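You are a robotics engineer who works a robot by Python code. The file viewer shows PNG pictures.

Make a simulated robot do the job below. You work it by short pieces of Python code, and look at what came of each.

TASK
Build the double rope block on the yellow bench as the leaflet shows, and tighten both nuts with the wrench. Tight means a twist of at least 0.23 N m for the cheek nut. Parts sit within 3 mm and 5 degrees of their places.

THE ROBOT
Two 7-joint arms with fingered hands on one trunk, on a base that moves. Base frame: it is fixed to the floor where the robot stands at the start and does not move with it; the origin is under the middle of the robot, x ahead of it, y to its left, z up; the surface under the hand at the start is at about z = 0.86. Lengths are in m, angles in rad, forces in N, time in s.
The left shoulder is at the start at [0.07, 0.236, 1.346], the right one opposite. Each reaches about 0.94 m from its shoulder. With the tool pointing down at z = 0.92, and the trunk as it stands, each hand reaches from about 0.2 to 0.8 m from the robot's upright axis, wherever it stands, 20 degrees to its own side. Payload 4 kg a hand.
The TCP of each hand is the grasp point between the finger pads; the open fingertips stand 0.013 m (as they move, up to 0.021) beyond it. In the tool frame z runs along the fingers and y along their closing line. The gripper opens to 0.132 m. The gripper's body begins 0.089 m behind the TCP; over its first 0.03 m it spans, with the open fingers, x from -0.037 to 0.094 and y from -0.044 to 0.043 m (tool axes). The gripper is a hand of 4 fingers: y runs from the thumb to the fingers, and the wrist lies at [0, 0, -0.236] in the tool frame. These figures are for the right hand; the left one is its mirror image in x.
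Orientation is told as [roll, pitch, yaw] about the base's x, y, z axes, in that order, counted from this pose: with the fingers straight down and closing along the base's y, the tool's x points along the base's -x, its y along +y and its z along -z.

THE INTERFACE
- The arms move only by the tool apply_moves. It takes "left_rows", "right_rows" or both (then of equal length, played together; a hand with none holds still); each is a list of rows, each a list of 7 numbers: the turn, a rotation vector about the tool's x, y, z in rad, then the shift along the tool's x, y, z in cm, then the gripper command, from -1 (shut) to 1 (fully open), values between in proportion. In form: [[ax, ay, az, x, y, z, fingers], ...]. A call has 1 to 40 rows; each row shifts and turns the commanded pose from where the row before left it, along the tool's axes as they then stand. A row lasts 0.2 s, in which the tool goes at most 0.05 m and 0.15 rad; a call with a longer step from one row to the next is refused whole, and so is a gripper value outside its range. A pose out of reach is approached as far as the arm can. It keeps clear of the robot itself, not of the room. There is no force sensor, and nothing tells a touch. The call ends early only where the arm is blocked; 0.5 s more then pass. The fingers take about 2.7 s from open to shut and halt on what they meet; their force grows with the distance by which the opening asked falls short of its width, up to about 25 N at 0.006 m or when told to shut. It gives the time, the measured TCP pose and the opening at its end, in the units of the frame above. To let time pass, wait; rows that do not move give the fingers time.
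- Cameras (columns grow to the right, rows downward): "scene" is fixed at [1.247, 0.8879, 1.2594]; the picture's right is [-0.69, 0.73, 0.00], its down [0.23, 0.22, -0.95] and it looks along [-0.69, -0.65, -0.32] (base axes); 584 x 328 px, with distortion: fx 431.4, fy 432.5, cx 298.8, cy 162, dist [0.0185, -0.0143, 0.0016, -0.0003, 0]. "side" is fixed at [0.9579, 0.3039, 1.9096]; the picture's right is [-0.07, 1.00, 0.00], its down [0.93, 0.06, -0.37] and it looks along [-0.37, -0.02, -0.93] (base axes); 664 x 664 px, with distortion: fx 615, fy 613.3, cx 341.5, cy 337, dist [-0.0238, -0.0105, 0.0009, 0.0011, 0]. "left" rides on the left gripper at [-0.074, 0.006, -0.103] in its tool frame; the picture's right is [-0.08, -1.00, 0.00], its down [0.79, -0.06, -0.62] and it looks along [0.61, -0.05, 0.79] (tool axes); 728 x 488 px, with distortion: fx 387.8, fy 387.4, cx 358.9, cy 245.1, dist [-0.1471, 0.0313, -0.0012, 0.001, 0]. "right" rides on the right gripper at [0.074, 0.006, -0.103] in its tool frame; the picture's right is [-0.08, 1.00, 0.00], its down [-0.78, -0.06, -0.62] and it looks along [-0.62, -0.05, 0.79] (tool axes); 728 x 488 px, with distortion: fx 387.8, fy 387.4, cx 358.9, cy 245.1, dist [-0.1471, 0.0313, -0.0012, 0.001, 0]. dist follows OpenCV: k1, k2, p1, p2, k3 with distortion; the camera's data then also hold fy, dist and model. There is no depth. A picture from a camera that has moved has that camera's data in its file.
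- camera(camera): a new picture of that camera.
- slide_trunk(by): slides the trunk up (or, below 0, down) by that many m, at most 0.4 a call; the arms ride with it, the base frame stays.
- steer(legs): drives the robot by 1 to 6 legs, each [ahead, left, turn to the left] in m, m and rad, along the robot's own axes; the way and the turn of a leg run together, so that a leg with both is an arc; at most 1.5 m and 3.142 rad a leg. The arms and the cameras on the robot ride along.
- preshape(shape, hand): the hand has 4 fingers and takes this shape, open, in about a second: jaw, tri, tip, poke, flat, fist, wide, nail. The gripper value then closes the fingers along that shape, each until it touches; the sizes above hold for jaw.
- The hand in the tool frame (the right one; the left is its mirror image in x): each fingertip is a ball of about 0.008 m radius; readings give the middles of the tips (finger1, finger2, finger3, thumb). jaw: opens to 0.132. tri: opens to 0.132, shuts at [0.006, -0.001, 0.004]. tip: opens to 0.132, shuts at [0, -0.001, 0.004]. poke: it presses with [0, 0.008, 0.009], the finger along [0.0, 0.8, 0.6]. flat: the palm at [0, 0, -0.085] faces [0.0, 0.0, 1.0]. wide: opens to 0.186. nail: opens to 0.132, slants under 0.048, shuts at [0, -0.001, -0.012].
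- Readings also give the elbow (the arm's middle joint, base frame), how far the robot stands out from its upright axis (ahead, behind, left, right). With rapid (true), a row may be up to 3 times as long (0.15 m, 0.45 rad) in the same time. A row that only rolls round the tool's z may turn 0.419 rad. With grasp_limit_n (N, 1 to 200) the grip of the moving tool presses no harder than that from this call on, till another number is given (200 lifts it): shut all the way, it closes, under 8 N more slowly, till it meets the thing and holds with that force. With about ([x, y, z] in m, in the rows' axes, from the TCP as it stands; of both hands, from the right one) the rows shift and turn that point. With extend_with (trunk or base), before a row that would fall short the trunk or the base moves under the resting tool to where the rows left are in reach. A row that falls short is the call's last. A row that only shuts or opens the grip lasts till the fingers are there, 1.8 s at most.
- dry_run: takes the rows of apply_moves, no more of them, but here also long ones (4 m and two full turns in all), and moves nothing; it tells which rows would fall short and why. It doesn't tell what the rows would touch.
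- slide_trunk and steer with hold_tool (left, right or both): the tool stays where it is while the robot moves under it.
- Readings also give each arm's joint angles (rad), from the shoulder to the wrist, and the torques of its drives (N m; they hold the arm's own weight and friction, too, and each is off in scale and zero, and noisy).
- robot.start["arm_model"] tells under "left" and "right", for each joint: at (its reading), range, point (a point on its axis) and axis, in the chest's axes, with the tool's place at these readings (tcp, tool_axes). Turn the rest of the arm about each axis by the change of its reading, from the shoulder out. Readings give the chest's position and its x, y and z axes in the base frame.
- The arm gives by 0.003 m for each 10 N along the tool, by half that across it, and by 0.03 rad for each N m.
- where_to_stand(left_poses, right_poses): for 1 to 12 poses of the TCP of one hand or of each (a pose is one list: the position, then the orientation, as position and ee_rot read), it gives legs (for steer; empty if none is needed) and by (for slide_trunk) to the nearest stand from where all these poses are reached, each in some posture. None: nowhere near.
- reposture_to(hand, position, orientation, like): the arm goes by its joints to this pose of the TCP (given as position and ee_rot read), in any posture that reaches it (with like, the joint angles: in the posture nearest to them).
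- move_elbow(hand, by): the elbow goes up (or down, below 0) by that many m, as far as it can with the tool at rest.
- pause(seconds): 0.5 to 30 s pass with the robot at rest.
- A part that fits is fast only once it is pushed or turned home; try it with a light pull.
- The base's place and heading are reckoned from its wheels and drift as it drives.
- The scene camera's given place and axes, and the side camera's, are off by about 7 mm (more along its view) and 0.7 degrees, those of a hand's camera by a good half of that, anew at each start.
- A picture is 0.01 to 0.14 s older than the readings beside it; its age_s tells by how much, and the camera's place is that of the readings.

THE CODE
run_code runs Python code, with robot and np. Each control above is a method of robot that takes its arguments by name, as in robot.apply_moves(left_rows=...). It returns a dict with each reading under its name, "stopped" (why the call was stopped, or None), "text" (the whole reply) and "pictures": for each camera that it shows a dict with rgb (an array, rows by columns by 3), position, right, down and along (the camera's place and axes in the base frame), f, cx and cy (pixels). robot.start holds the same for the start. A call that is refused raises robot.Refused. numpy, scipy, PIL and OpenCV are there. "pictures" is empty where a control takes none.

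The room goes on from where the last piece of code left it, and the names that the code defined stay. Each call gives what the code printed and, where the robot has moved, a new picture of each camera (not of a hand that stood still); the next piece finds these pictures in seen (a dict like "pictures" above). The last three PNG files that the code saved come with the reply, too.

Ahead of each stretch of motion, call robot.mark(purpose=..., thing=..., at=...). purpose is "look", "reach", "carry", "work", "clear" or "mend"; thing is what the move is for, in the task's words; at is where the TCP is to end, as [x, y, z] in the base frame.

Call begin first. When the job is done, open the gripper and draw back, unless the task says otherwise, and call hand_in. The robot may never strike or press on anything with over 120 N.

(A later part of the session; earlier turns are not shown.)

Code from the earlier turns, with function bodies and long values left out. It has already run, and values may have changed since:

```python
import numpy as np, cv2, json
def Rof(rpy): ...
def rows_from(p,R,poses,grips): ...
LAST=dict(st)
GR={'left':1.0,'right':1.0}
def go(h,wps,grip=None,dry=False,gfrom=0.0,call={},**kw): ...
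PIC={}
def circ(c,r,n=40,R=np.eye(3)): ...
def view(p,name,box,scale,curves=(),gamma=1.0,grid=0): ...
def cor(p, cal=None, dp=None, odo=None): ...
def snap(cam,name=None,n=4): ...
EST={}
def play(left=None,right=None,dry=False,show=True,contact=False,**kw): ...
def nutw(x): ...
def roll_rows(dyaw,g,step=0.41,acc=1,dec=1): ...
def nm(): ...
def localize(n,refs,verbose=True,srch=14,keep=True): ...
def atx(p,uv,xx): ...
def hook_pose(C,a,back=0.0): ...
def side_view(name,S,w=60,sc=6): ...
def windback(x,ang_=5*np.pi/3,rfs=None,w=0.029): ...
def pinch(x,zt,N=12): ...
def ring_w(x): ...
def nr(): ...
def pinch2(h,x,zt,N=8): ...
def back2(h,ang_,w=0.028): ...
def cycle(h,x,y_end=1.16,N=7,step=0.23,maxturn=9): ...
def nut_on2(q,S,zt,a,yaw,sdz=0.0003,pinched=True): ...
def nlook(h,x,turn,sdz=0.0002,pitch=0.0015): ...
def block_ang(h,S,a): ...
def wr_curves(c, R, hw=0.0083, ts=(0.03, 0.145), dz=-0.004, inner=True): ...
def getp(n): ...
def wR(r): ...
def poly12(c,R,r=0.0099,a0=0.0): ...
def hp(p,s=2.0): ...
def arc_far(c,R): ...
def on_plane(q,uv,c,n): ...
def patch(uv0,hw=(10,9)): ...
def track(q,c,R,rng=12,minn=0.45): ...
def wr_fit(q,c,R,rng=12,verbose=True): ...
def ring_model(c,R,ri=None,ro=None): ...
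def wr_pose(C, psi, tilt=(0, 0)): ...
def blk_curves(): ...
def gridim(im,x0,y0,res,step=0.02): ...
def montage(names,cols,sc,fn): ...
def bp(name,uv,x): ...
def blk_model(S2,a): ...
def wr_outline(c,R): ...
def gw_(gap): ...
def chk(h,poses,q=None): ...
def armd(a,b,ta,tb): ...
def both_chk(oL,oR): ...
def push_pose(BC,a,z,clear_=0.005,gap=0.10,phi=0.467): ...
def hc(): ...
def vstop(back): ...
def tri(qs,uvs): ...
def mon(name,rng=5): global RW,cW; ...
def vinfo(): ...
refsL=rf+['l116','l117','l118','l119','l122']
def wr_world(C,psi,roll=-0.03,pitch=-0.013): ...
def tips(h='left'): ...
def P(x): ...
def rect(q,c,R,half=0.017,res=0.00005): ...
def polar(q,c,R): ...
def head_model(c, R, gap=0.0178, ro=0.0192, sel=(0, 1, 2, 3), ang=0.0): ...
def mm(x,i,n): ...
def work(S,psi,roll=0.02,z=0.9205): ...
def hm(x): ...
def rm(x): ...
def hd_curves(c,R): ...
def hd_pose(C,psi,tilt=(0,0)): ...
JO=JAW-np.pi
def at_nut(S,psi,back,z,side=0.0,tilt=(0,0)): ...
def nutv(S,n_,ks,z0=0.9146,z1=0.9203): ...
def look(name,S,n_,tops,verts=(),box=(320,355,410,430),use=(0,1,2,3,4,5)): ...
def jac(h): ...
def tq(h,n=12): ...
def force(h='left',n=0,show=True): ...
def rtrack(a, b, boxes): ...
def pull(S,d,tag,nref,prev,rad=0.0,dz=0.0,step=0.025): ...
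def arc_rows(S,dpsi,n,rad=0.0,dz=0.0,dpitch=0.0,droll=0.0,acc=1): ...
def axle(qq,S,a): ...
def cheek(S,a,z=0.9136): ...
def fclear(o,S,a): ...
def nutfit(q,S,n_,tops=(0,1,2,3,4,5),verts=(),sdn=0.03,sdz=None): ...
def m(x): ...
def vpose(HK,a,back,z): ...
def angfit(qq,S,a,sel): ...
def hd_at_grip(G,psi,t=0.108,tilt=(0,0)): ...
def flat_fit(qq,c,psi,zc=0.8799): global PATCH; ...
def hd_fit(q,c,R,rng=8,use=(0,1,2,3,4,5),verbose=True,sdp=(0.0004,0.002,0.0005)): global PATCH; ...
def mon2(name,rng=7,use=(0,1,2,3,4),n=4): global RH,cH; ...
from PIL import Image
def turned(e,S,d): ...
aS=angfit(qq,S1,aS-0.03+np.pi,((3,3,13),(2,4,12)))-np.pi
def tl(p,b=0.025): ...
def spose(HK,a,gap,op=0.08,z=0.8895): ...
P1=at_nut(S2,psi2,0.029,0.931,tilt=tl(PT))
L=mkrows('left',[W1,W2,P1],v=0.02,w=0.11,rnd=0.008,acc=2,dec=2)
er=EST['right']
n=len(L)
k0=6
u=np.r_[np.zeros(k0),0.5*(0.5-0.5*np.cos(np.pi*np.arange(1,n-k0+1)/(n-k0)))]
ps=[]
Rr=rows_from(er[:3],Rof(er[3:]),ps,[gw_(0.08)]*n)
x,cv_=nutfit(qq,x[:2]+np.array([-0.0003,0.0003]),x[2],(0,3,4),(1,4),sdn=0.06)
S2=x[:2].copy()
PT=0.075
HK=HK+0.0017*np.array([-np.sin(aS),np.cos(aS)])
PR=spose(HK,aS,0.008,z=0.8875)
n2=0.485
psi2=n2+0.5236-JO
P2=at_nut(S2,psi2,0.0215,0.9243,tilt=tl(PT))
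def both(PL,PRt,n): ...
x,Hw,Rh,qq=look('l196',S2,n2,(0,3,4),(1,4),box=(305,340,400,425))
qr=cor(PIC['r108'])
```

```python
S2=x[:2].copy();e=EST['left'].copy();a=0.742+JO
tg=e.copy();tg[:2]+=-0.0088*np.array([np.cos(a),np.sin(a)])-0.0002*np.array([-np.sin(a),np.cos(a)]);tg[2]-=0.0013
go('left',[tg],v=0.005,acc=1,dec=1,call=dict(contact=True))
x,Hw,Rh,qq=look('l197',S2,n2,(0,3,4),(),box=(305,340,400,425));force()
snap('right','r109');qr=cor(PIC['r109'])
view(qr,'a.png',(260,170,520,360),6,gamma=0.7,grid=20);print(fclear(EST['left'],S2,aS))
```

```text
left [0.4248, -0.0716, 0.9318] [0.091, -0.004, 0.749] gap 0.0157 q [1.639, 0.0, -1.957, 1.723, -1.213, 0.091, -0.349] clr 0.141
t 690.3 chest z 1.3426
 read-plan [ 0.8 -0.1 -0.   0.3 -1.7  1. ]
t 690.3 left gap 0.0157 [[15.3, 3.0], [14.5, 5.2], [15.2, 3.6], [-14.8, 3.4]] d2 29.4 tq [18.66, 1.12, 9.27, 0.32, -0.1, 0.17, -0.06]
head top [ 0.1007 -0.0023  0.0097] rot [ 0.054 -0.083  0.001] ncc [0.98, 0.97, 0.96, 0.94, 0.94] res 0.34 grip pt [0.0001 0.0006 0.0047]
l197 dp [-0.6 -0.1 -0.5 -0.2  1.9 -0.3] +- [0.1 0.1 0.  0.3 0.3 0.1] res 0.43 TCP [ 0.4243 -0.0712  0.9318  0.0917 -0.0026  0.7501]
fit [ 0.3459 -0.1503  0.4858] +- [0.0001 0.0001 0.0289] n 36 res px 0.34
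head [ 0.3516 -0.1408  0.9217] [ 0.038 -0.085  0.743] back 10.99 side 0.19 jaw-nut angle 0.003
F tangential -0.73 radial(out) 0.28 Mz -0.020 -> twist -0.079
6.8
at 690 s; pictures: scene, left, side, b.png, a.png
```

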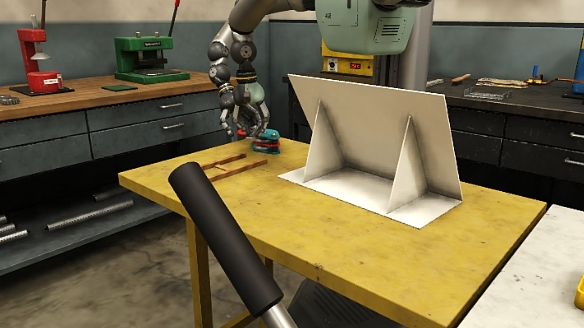

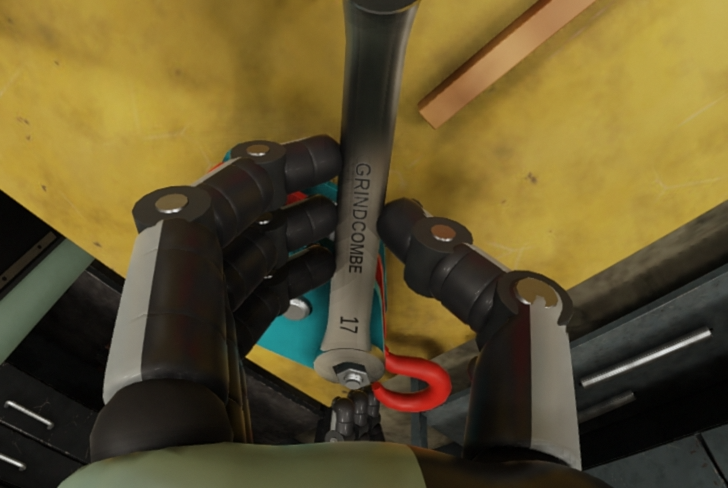

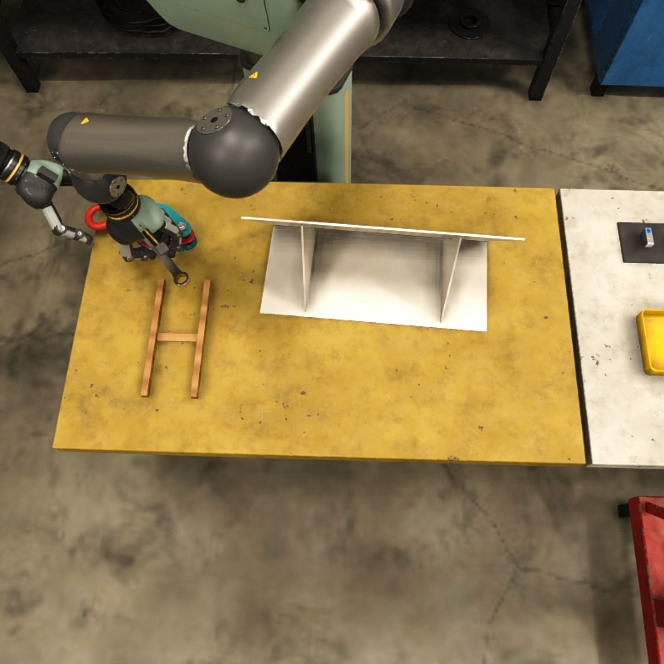

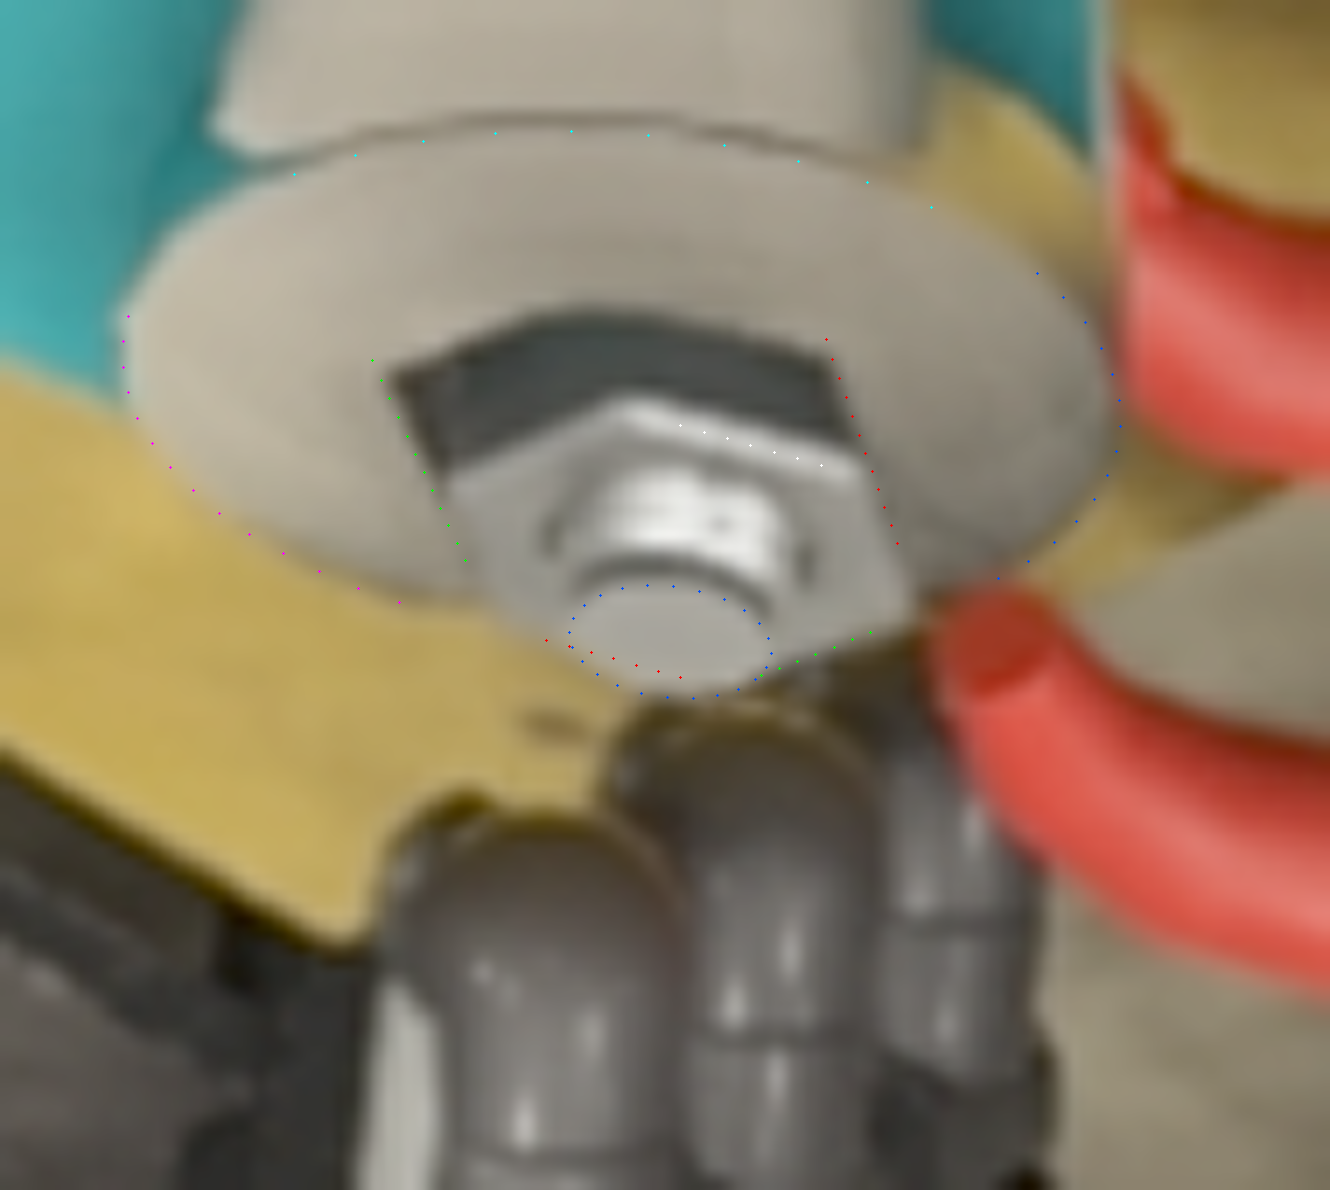

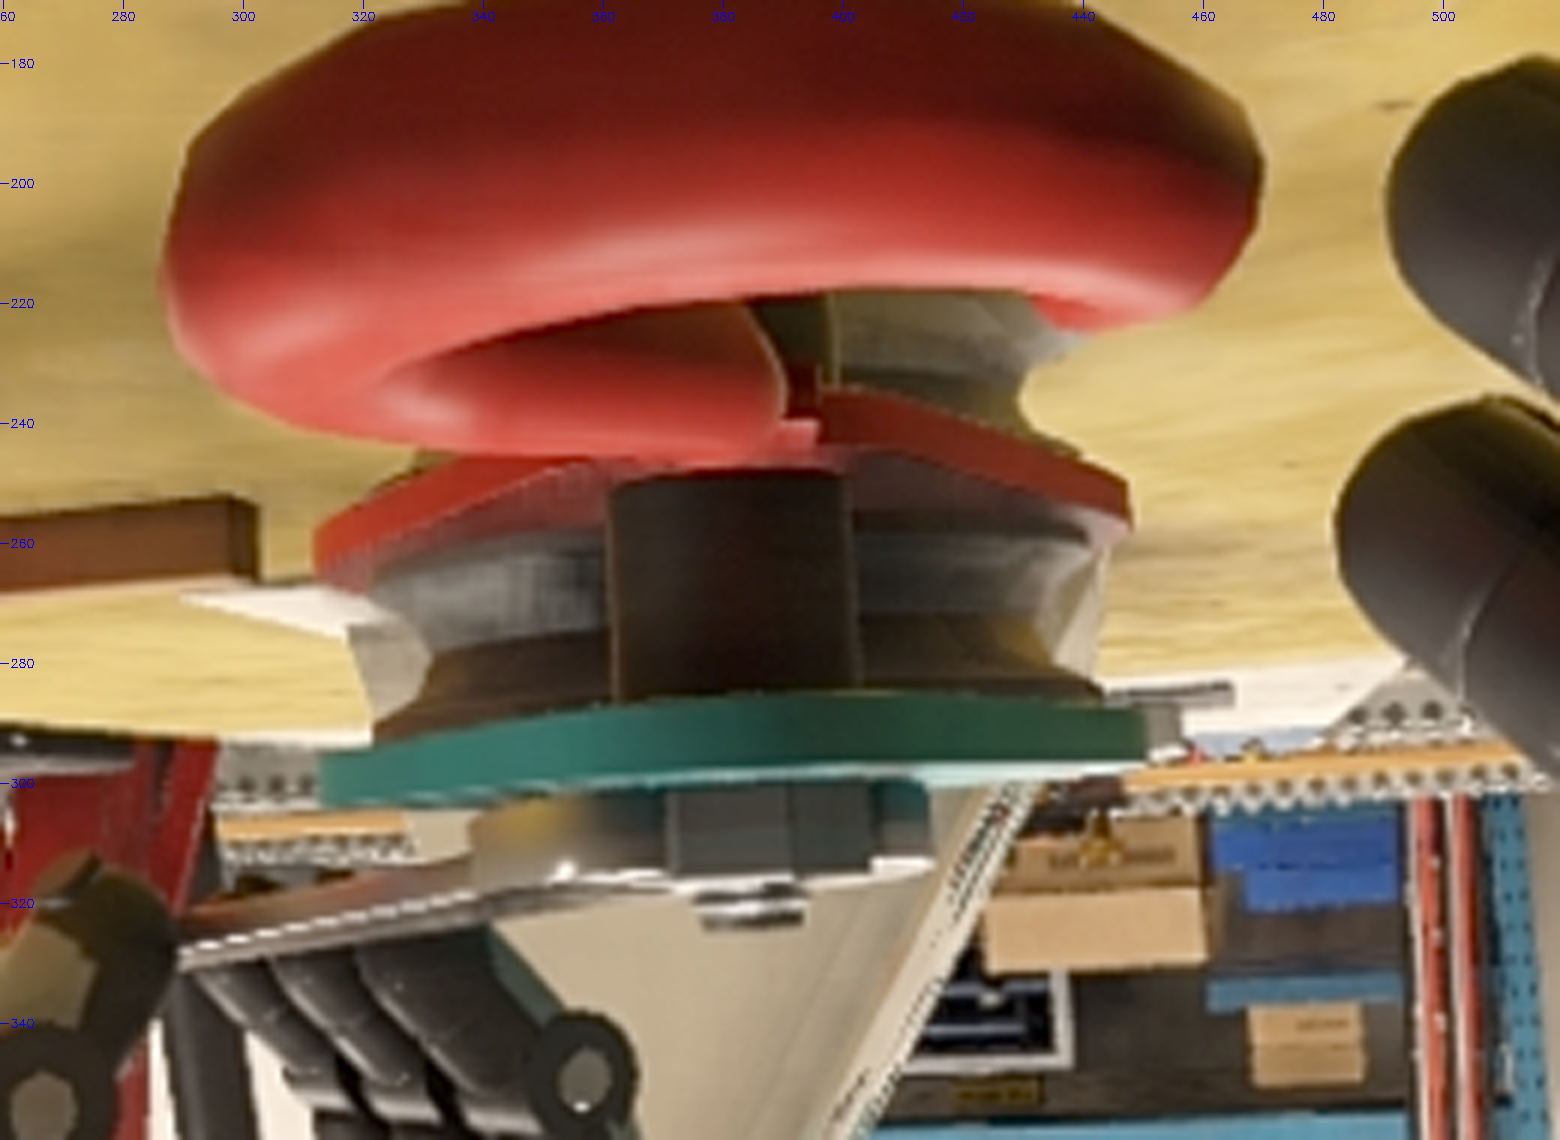

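```python
S2=x[:2].copy();e=EST['left'].copy();a=0.743+JO
tg=e.copy();tg[:2]+=-0.0080*np.array([np.cos(a),np.sin(a)]);tg[2]-=0.0006
yh=np.array([-np.sin(aS),np.cos(aS)])
tr=EST['right'].copy();tr[:2]-=0.003*yh
robot.mark(purpose='work',thing='hook-end cheek nut with the wrench',at=[float(v) for v in tg[:3]])
play(**both(tg,tr,3),contact=True)
x,Hw,Rh,qq=look('l198',S2,n2,(0,3,4),(),box=(305,340,400,425));force()
snap('right','r110');qr=cor(PIC['r110']);tips('right')
view(qr,'a.png',(260,170,520,360),6,gamma=0.7,grid=20);print(fclear(EST['left'],S2,aS))
```

```text
left [0.419, -0.0787, 0.9317] [0.091, -0.004, 0.749] gap 0.0092 q [1.635, -0.019, -1.951, 1.707, -1.215, 0.094, -0.344] clr 0.142
right [0.3397, -0.2197, 0.8909] [0.0, -0.744, 1.397] gap 0.0775 q [1.321, 1.23, -1.981, 1.944, -0.641, 0.361, -1.079] clr 0.298
t 691.4 chest z 1.3426
 read-plan [-0.   0.2  0.5 -0.7 -1.4  1.5]
 read-plan [-0.5  0.8 -0.  -2.6  3.   0.1]
t 691.4 left gap 0.0092 [[11.4, 4.1], [11.0, 4.9], [10.4, 4.2], [-9.2, 0.8]] d2 20.6 tq [17.97, 1.39, 8.78, 0.42, 0.03, 0.03, -0.13]
head top [ 0.1008 -0.0024  0.0096] rot [ 0.082 -0.084 -0.008] ncc [] res 0.42 grip pt [0.0002 0.0015 0.0047]
l198 dp [-0.3 -0.1 -0.3 -1.7  1.6 -0.5] +- [0.1 0.1 0.  0.4 0.3 0.1] res 0.43 TCP [ 0.4204 -0.0776  0.932   0.0908 -0.0015  0.7501]
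fit [ 0.3456 -0.1504  0.4894] +- [0.0002 0.0001 0.0299] n 31 res px 0.37
head [ 0.3476 -0.1474  0.922 ] [ 0.008 -0.086  0.754] back 3.65 side -0.23 jaw-nut angle 0.01
F tangential -0.03 radial(out) 0.09 Mz 0.050 -> twist -0.003
t 691.4 right gap 0.0775 [[47.8, 5.0], [48.2, 4.8], [47.8, 5.5], [-49.3, 3.0]] d2 97.5 tq [14.55, 3.74, 5.73, 0.24, 0.61, 0.6, -0.19]
6.8
at 691 s; pictures: scene, left, side, b.png, a.png
```

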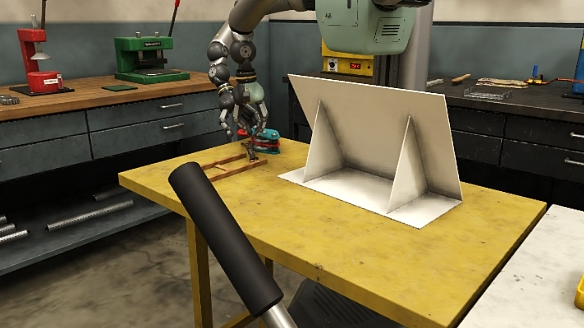

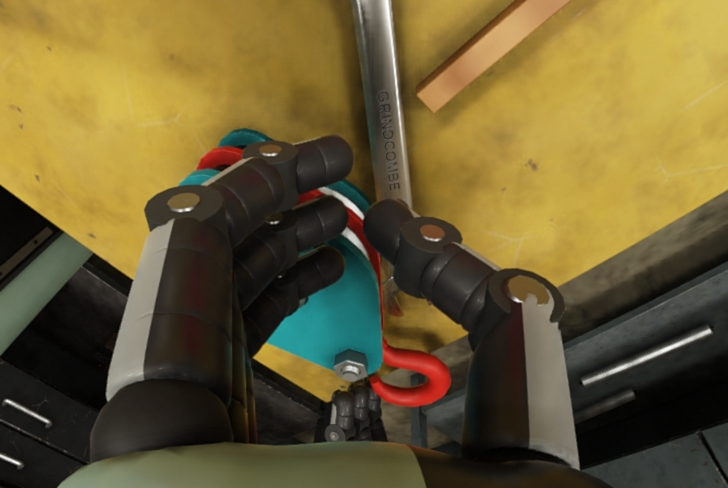

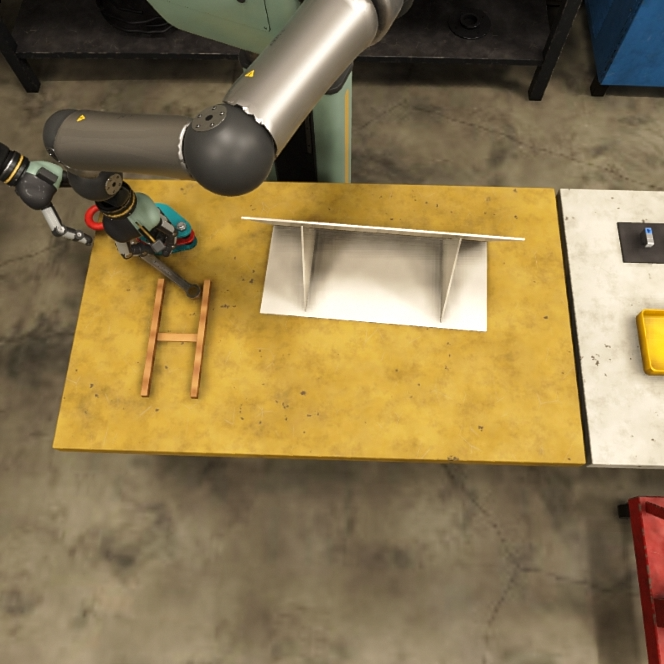

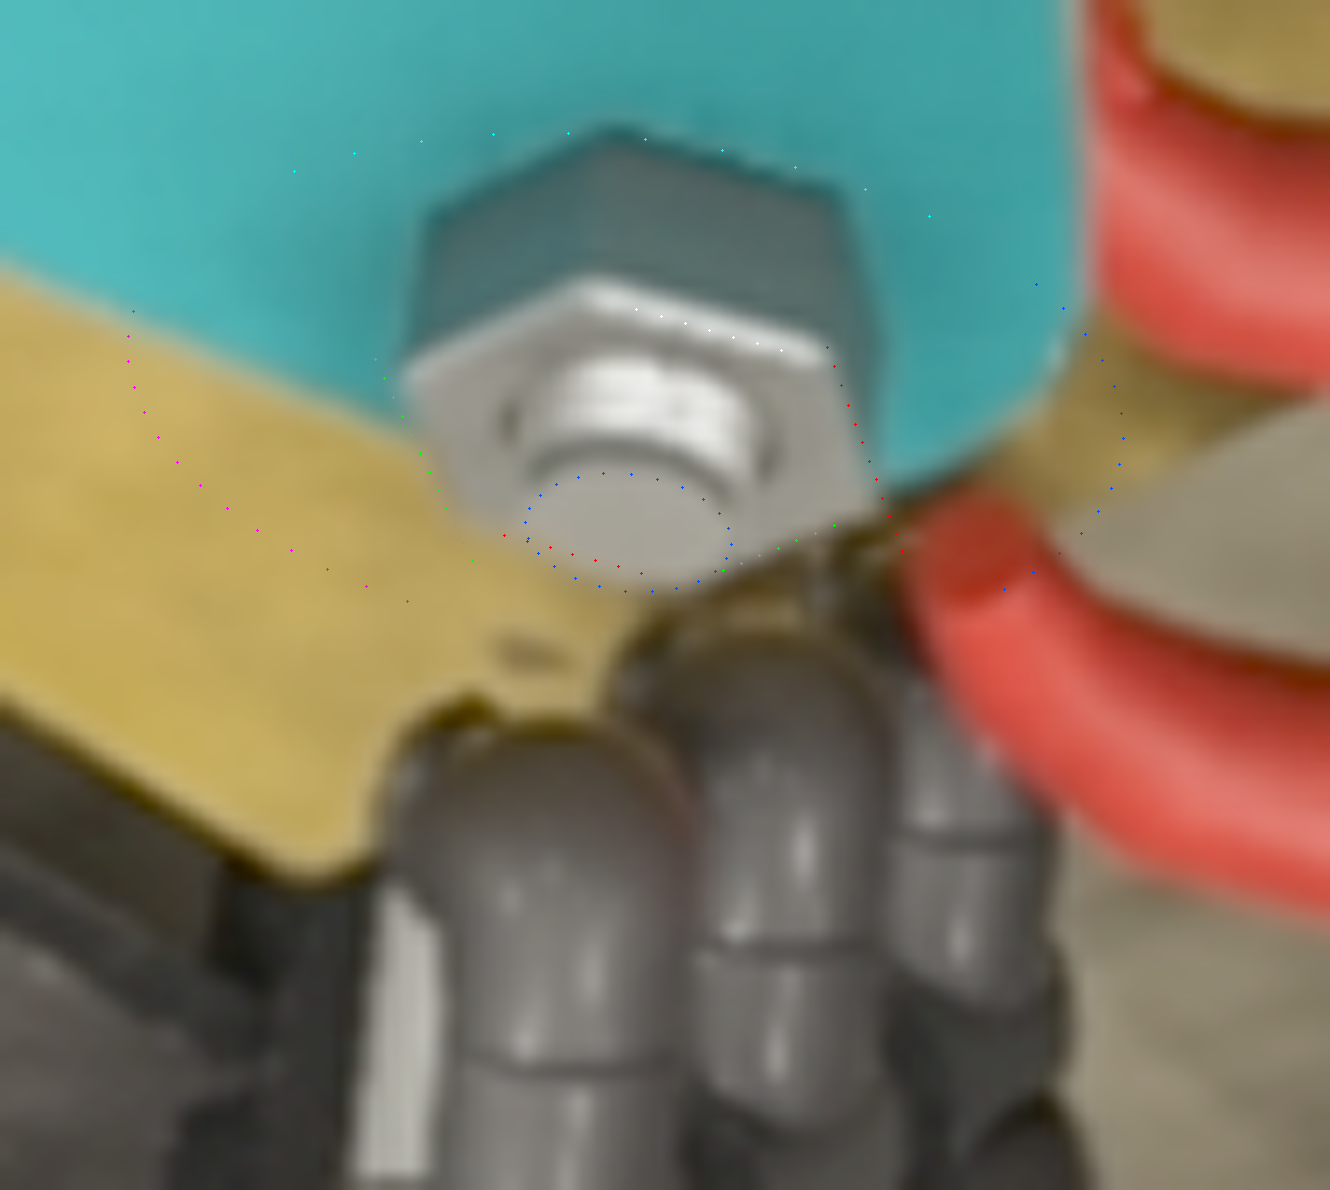

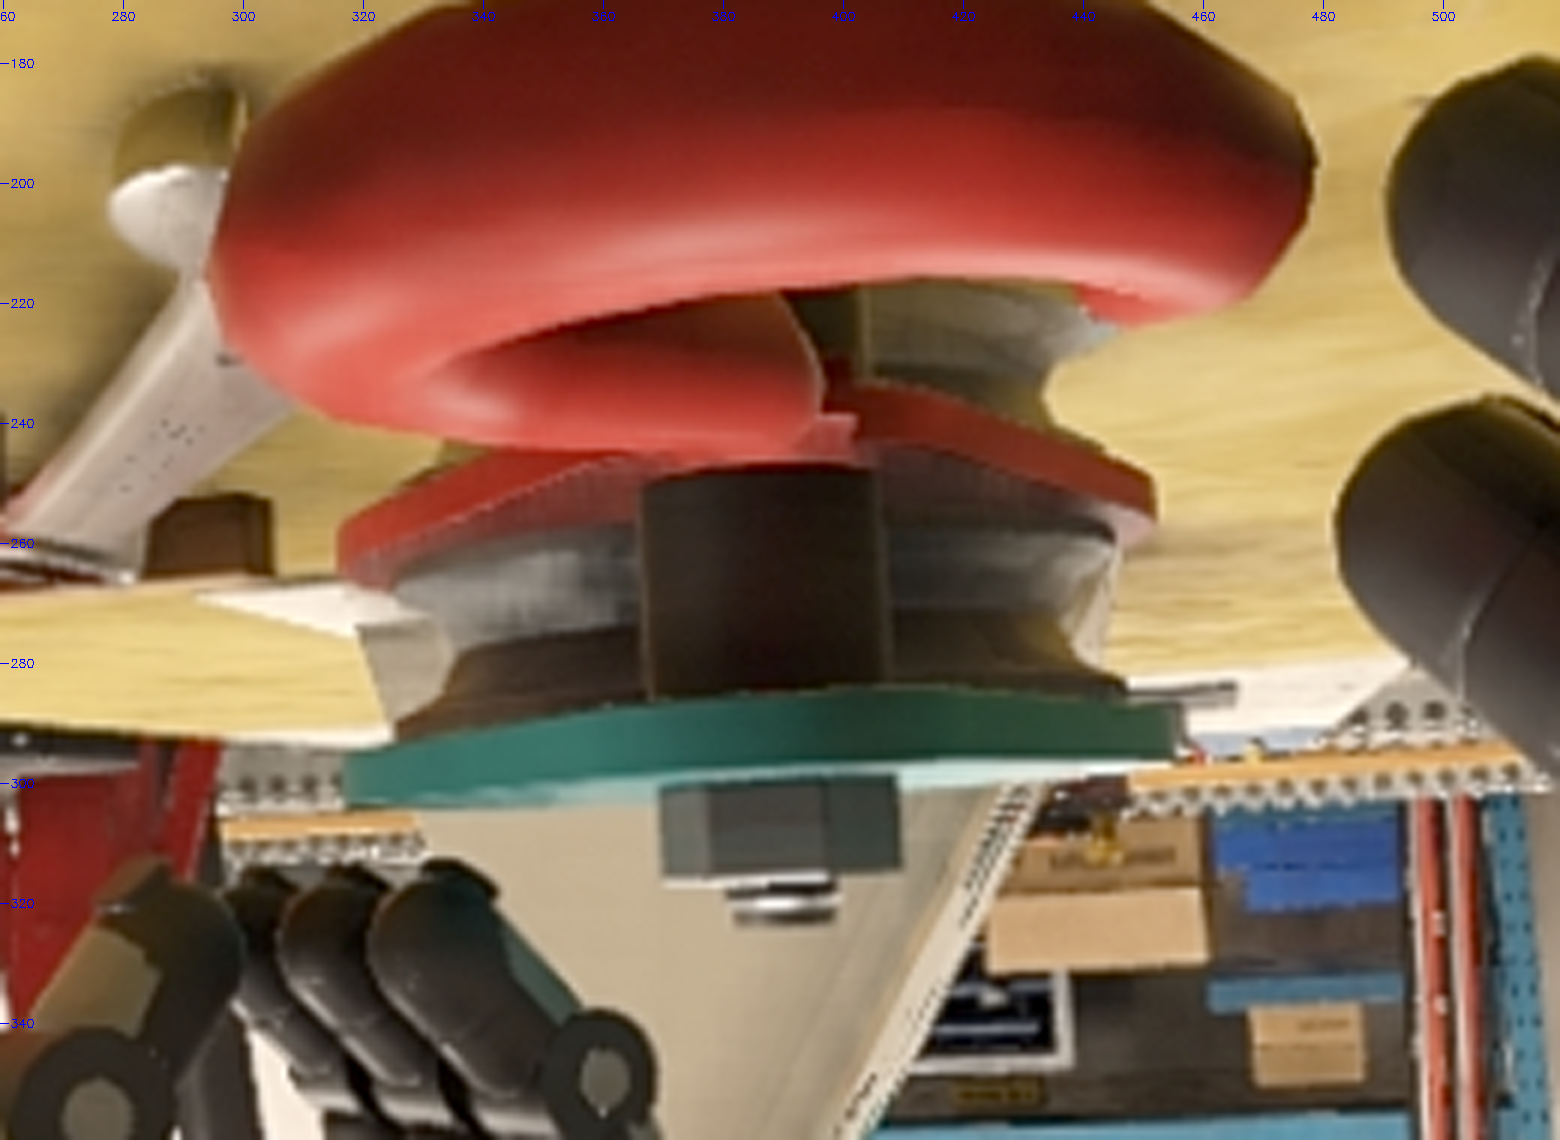

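```python
ql=cor(PIC['l198']);ps=snap('side','s14');sc=snap('scene','c14')
print([ (j['range']) for j in robot.start['arm_model']['left']['joints']] if 'joints' in robot.start['arm_model']['left'] else robot.start['arm_model']['left'])
Image.fromarray(ql['rgb']).resize((1456,976),Image.LANCZOS).save('a.png')
view(cor(ps),'b.png',(60,170,260,330),7,gamma=0.8,grid=20)
view(cor(PIC['r110']),'c.png',(130,150,350,330),6,gamma=0.7,grid=20);
```

```text
{'at': [-0.12462, 2.00329, -0.04346, 2.26177, -1.15785, 0.21625, -2.38656], 'range': [[-1.15192, 2.96706], [-0.40143, 2.56563], [-2.56563, 2.56563], [0.03491, 2.51327], [-1.46608, 1.46608], [-2.00713, 2.00713], [-3.00197, 3.00197]], 'point': [[0.0657, 0.1601, 0.0008], [0.0657, 0.2333, 0.0009], [0.071, 0.3279, 0.0444], [0.1143, 0.5491, 0.1409], [0.3393, 0.4134, 0.0387], [0.3513, 0.4258, -0.0379], [0.3516, 0.4259, -0.0929]], 'axis': [[0.0, -1.0, -0.0016], [0.9926, 0.0002, -0.1211], [-0.0507, -0.9073, -0.4175], [-0.1529, 0.4202, -0.8945], [-0.668, -0.7109, -0.2198], [-0.7284, 0.6852, -0.0024], [-0.0054, -0.0022, 1.0]], 'slides': [False, False, False, False, False, False, False], 'tcp': [0.3525, 0.4263, -0.2742], 'tool_axes': [[-1.0, -0.0002, -0.0054], [-0.0002, 1.0, 0.0022], [0.0054, 0.0022, -1.0]]}
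at 691 s; pictures: a.png, b.png, c.png
```

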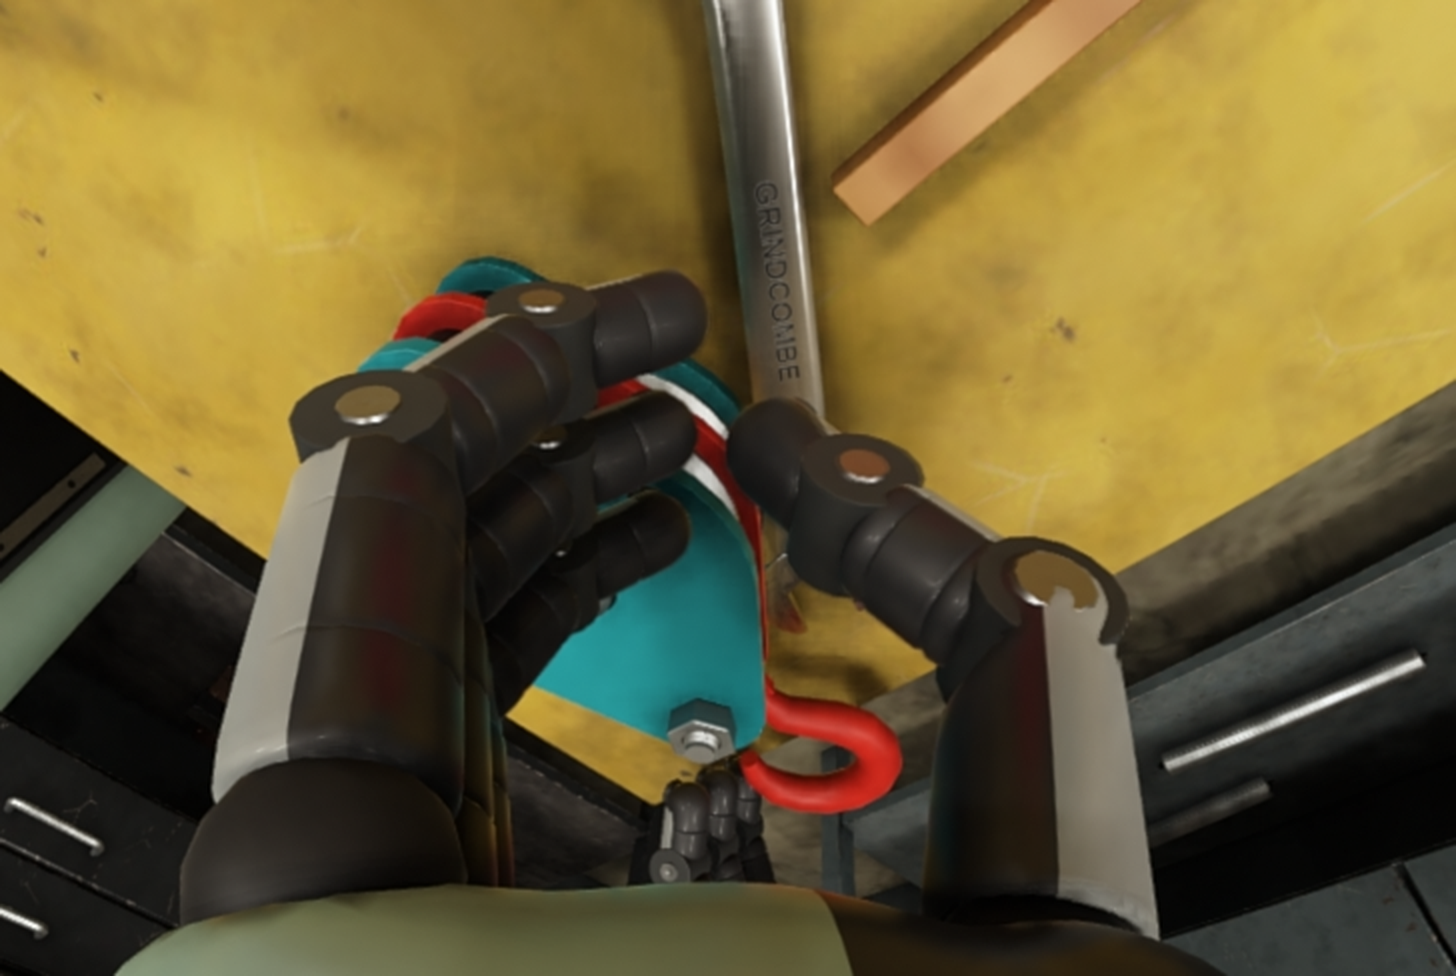

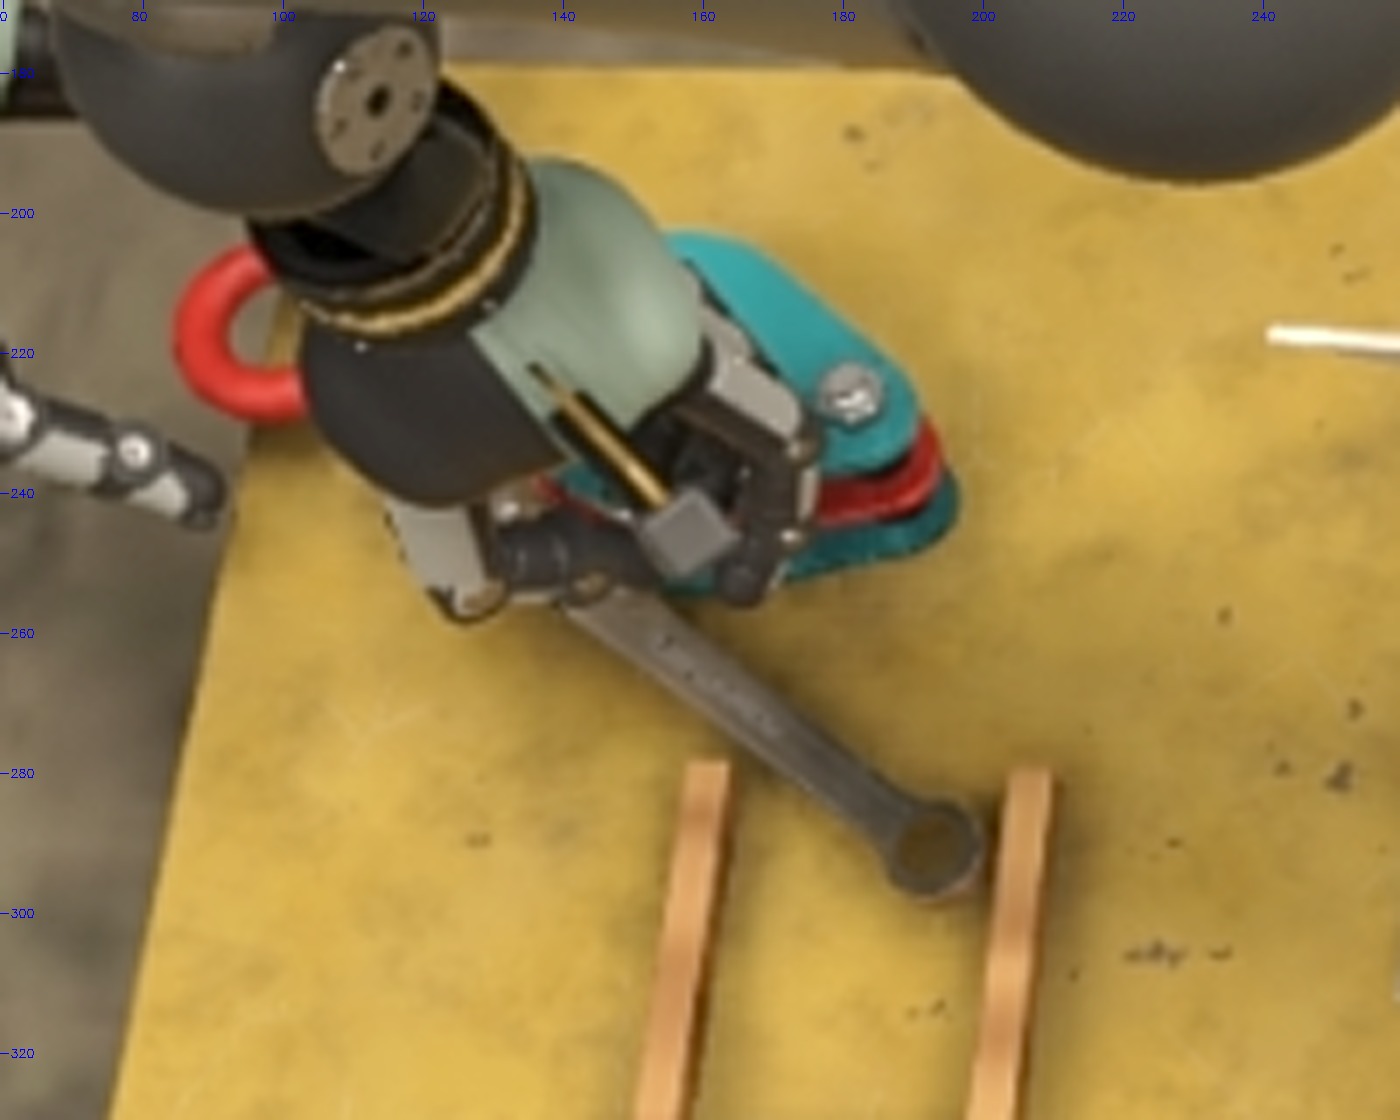

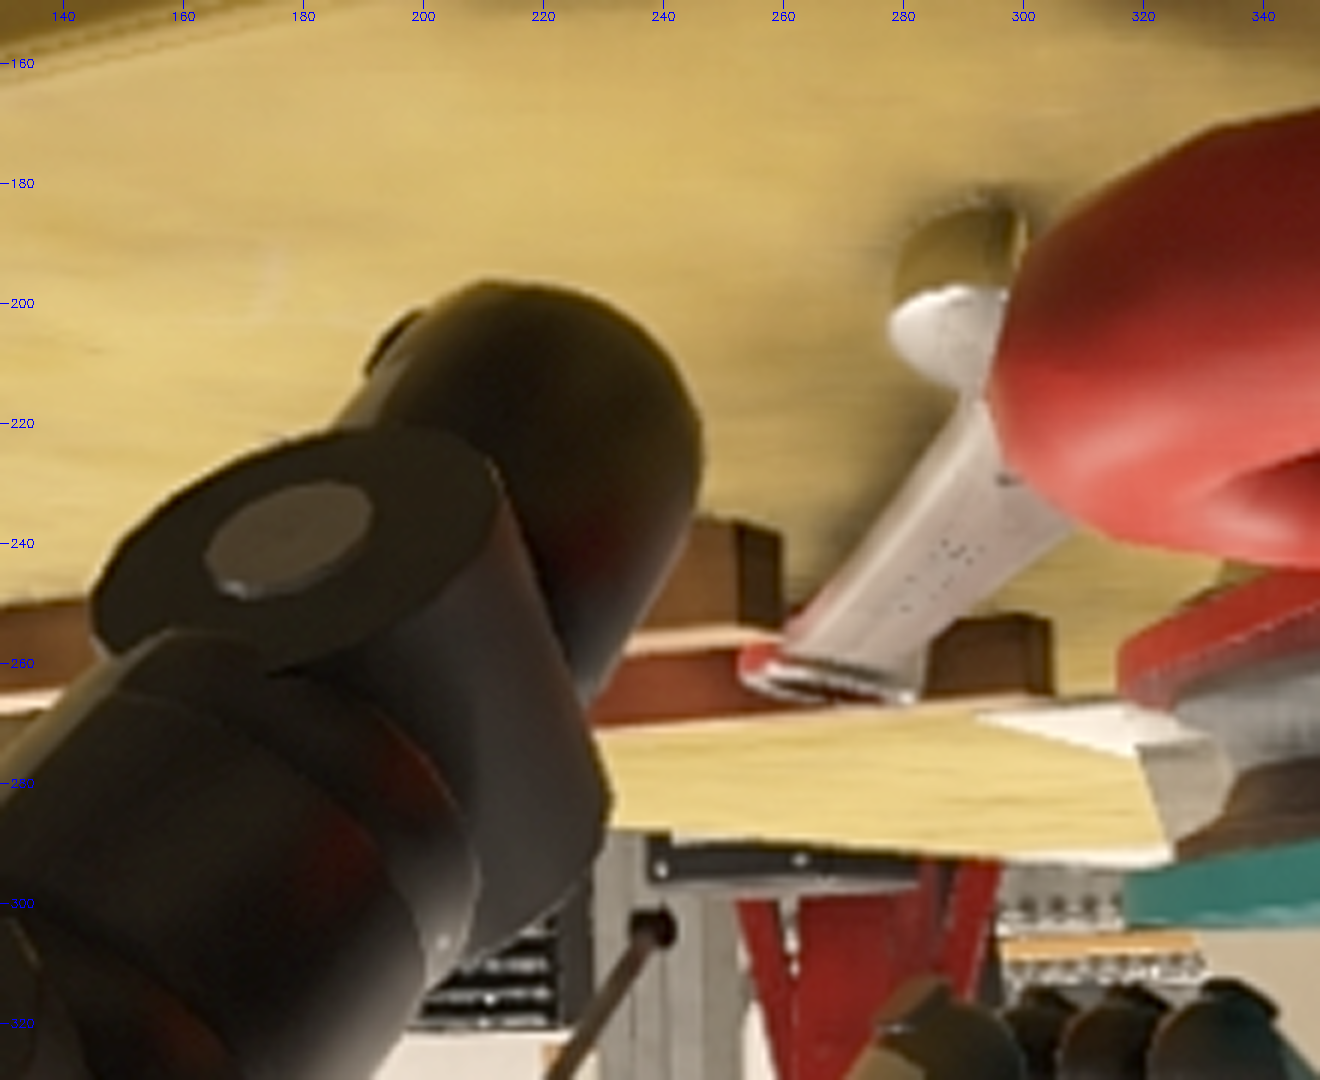

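```python
snap('left','l199');snap('right','r111');snap('side','s15')
localize('l199',refsL,keep=False);ql=cor(PIC['l199'])
Image.fromarray(ql['rgb']).resize((1456,976),Image.LANCZOS).save('a.png')
view(cor(PIC['s15']),'b.png',(60,170,260,330),7,gamma=0.8,grid=20)
view(cor(PIC['r111']),'c.png',(130,150,350,330),6,gamma=0.7,grid=20);print(LAST['t'])
```

```text
l199 dp [-0.3 -0.  -0.3 -1.7  1.6 -0.5] +- [0.1 0.1 0.  0.4 0.3 0.1] res 0.43 TCP [ 0.4204 -0.0776  0.932   0.0908 -0.0015  0.7501]
691.4
at 691 s; pictures: a.png, b.png, c.png
```

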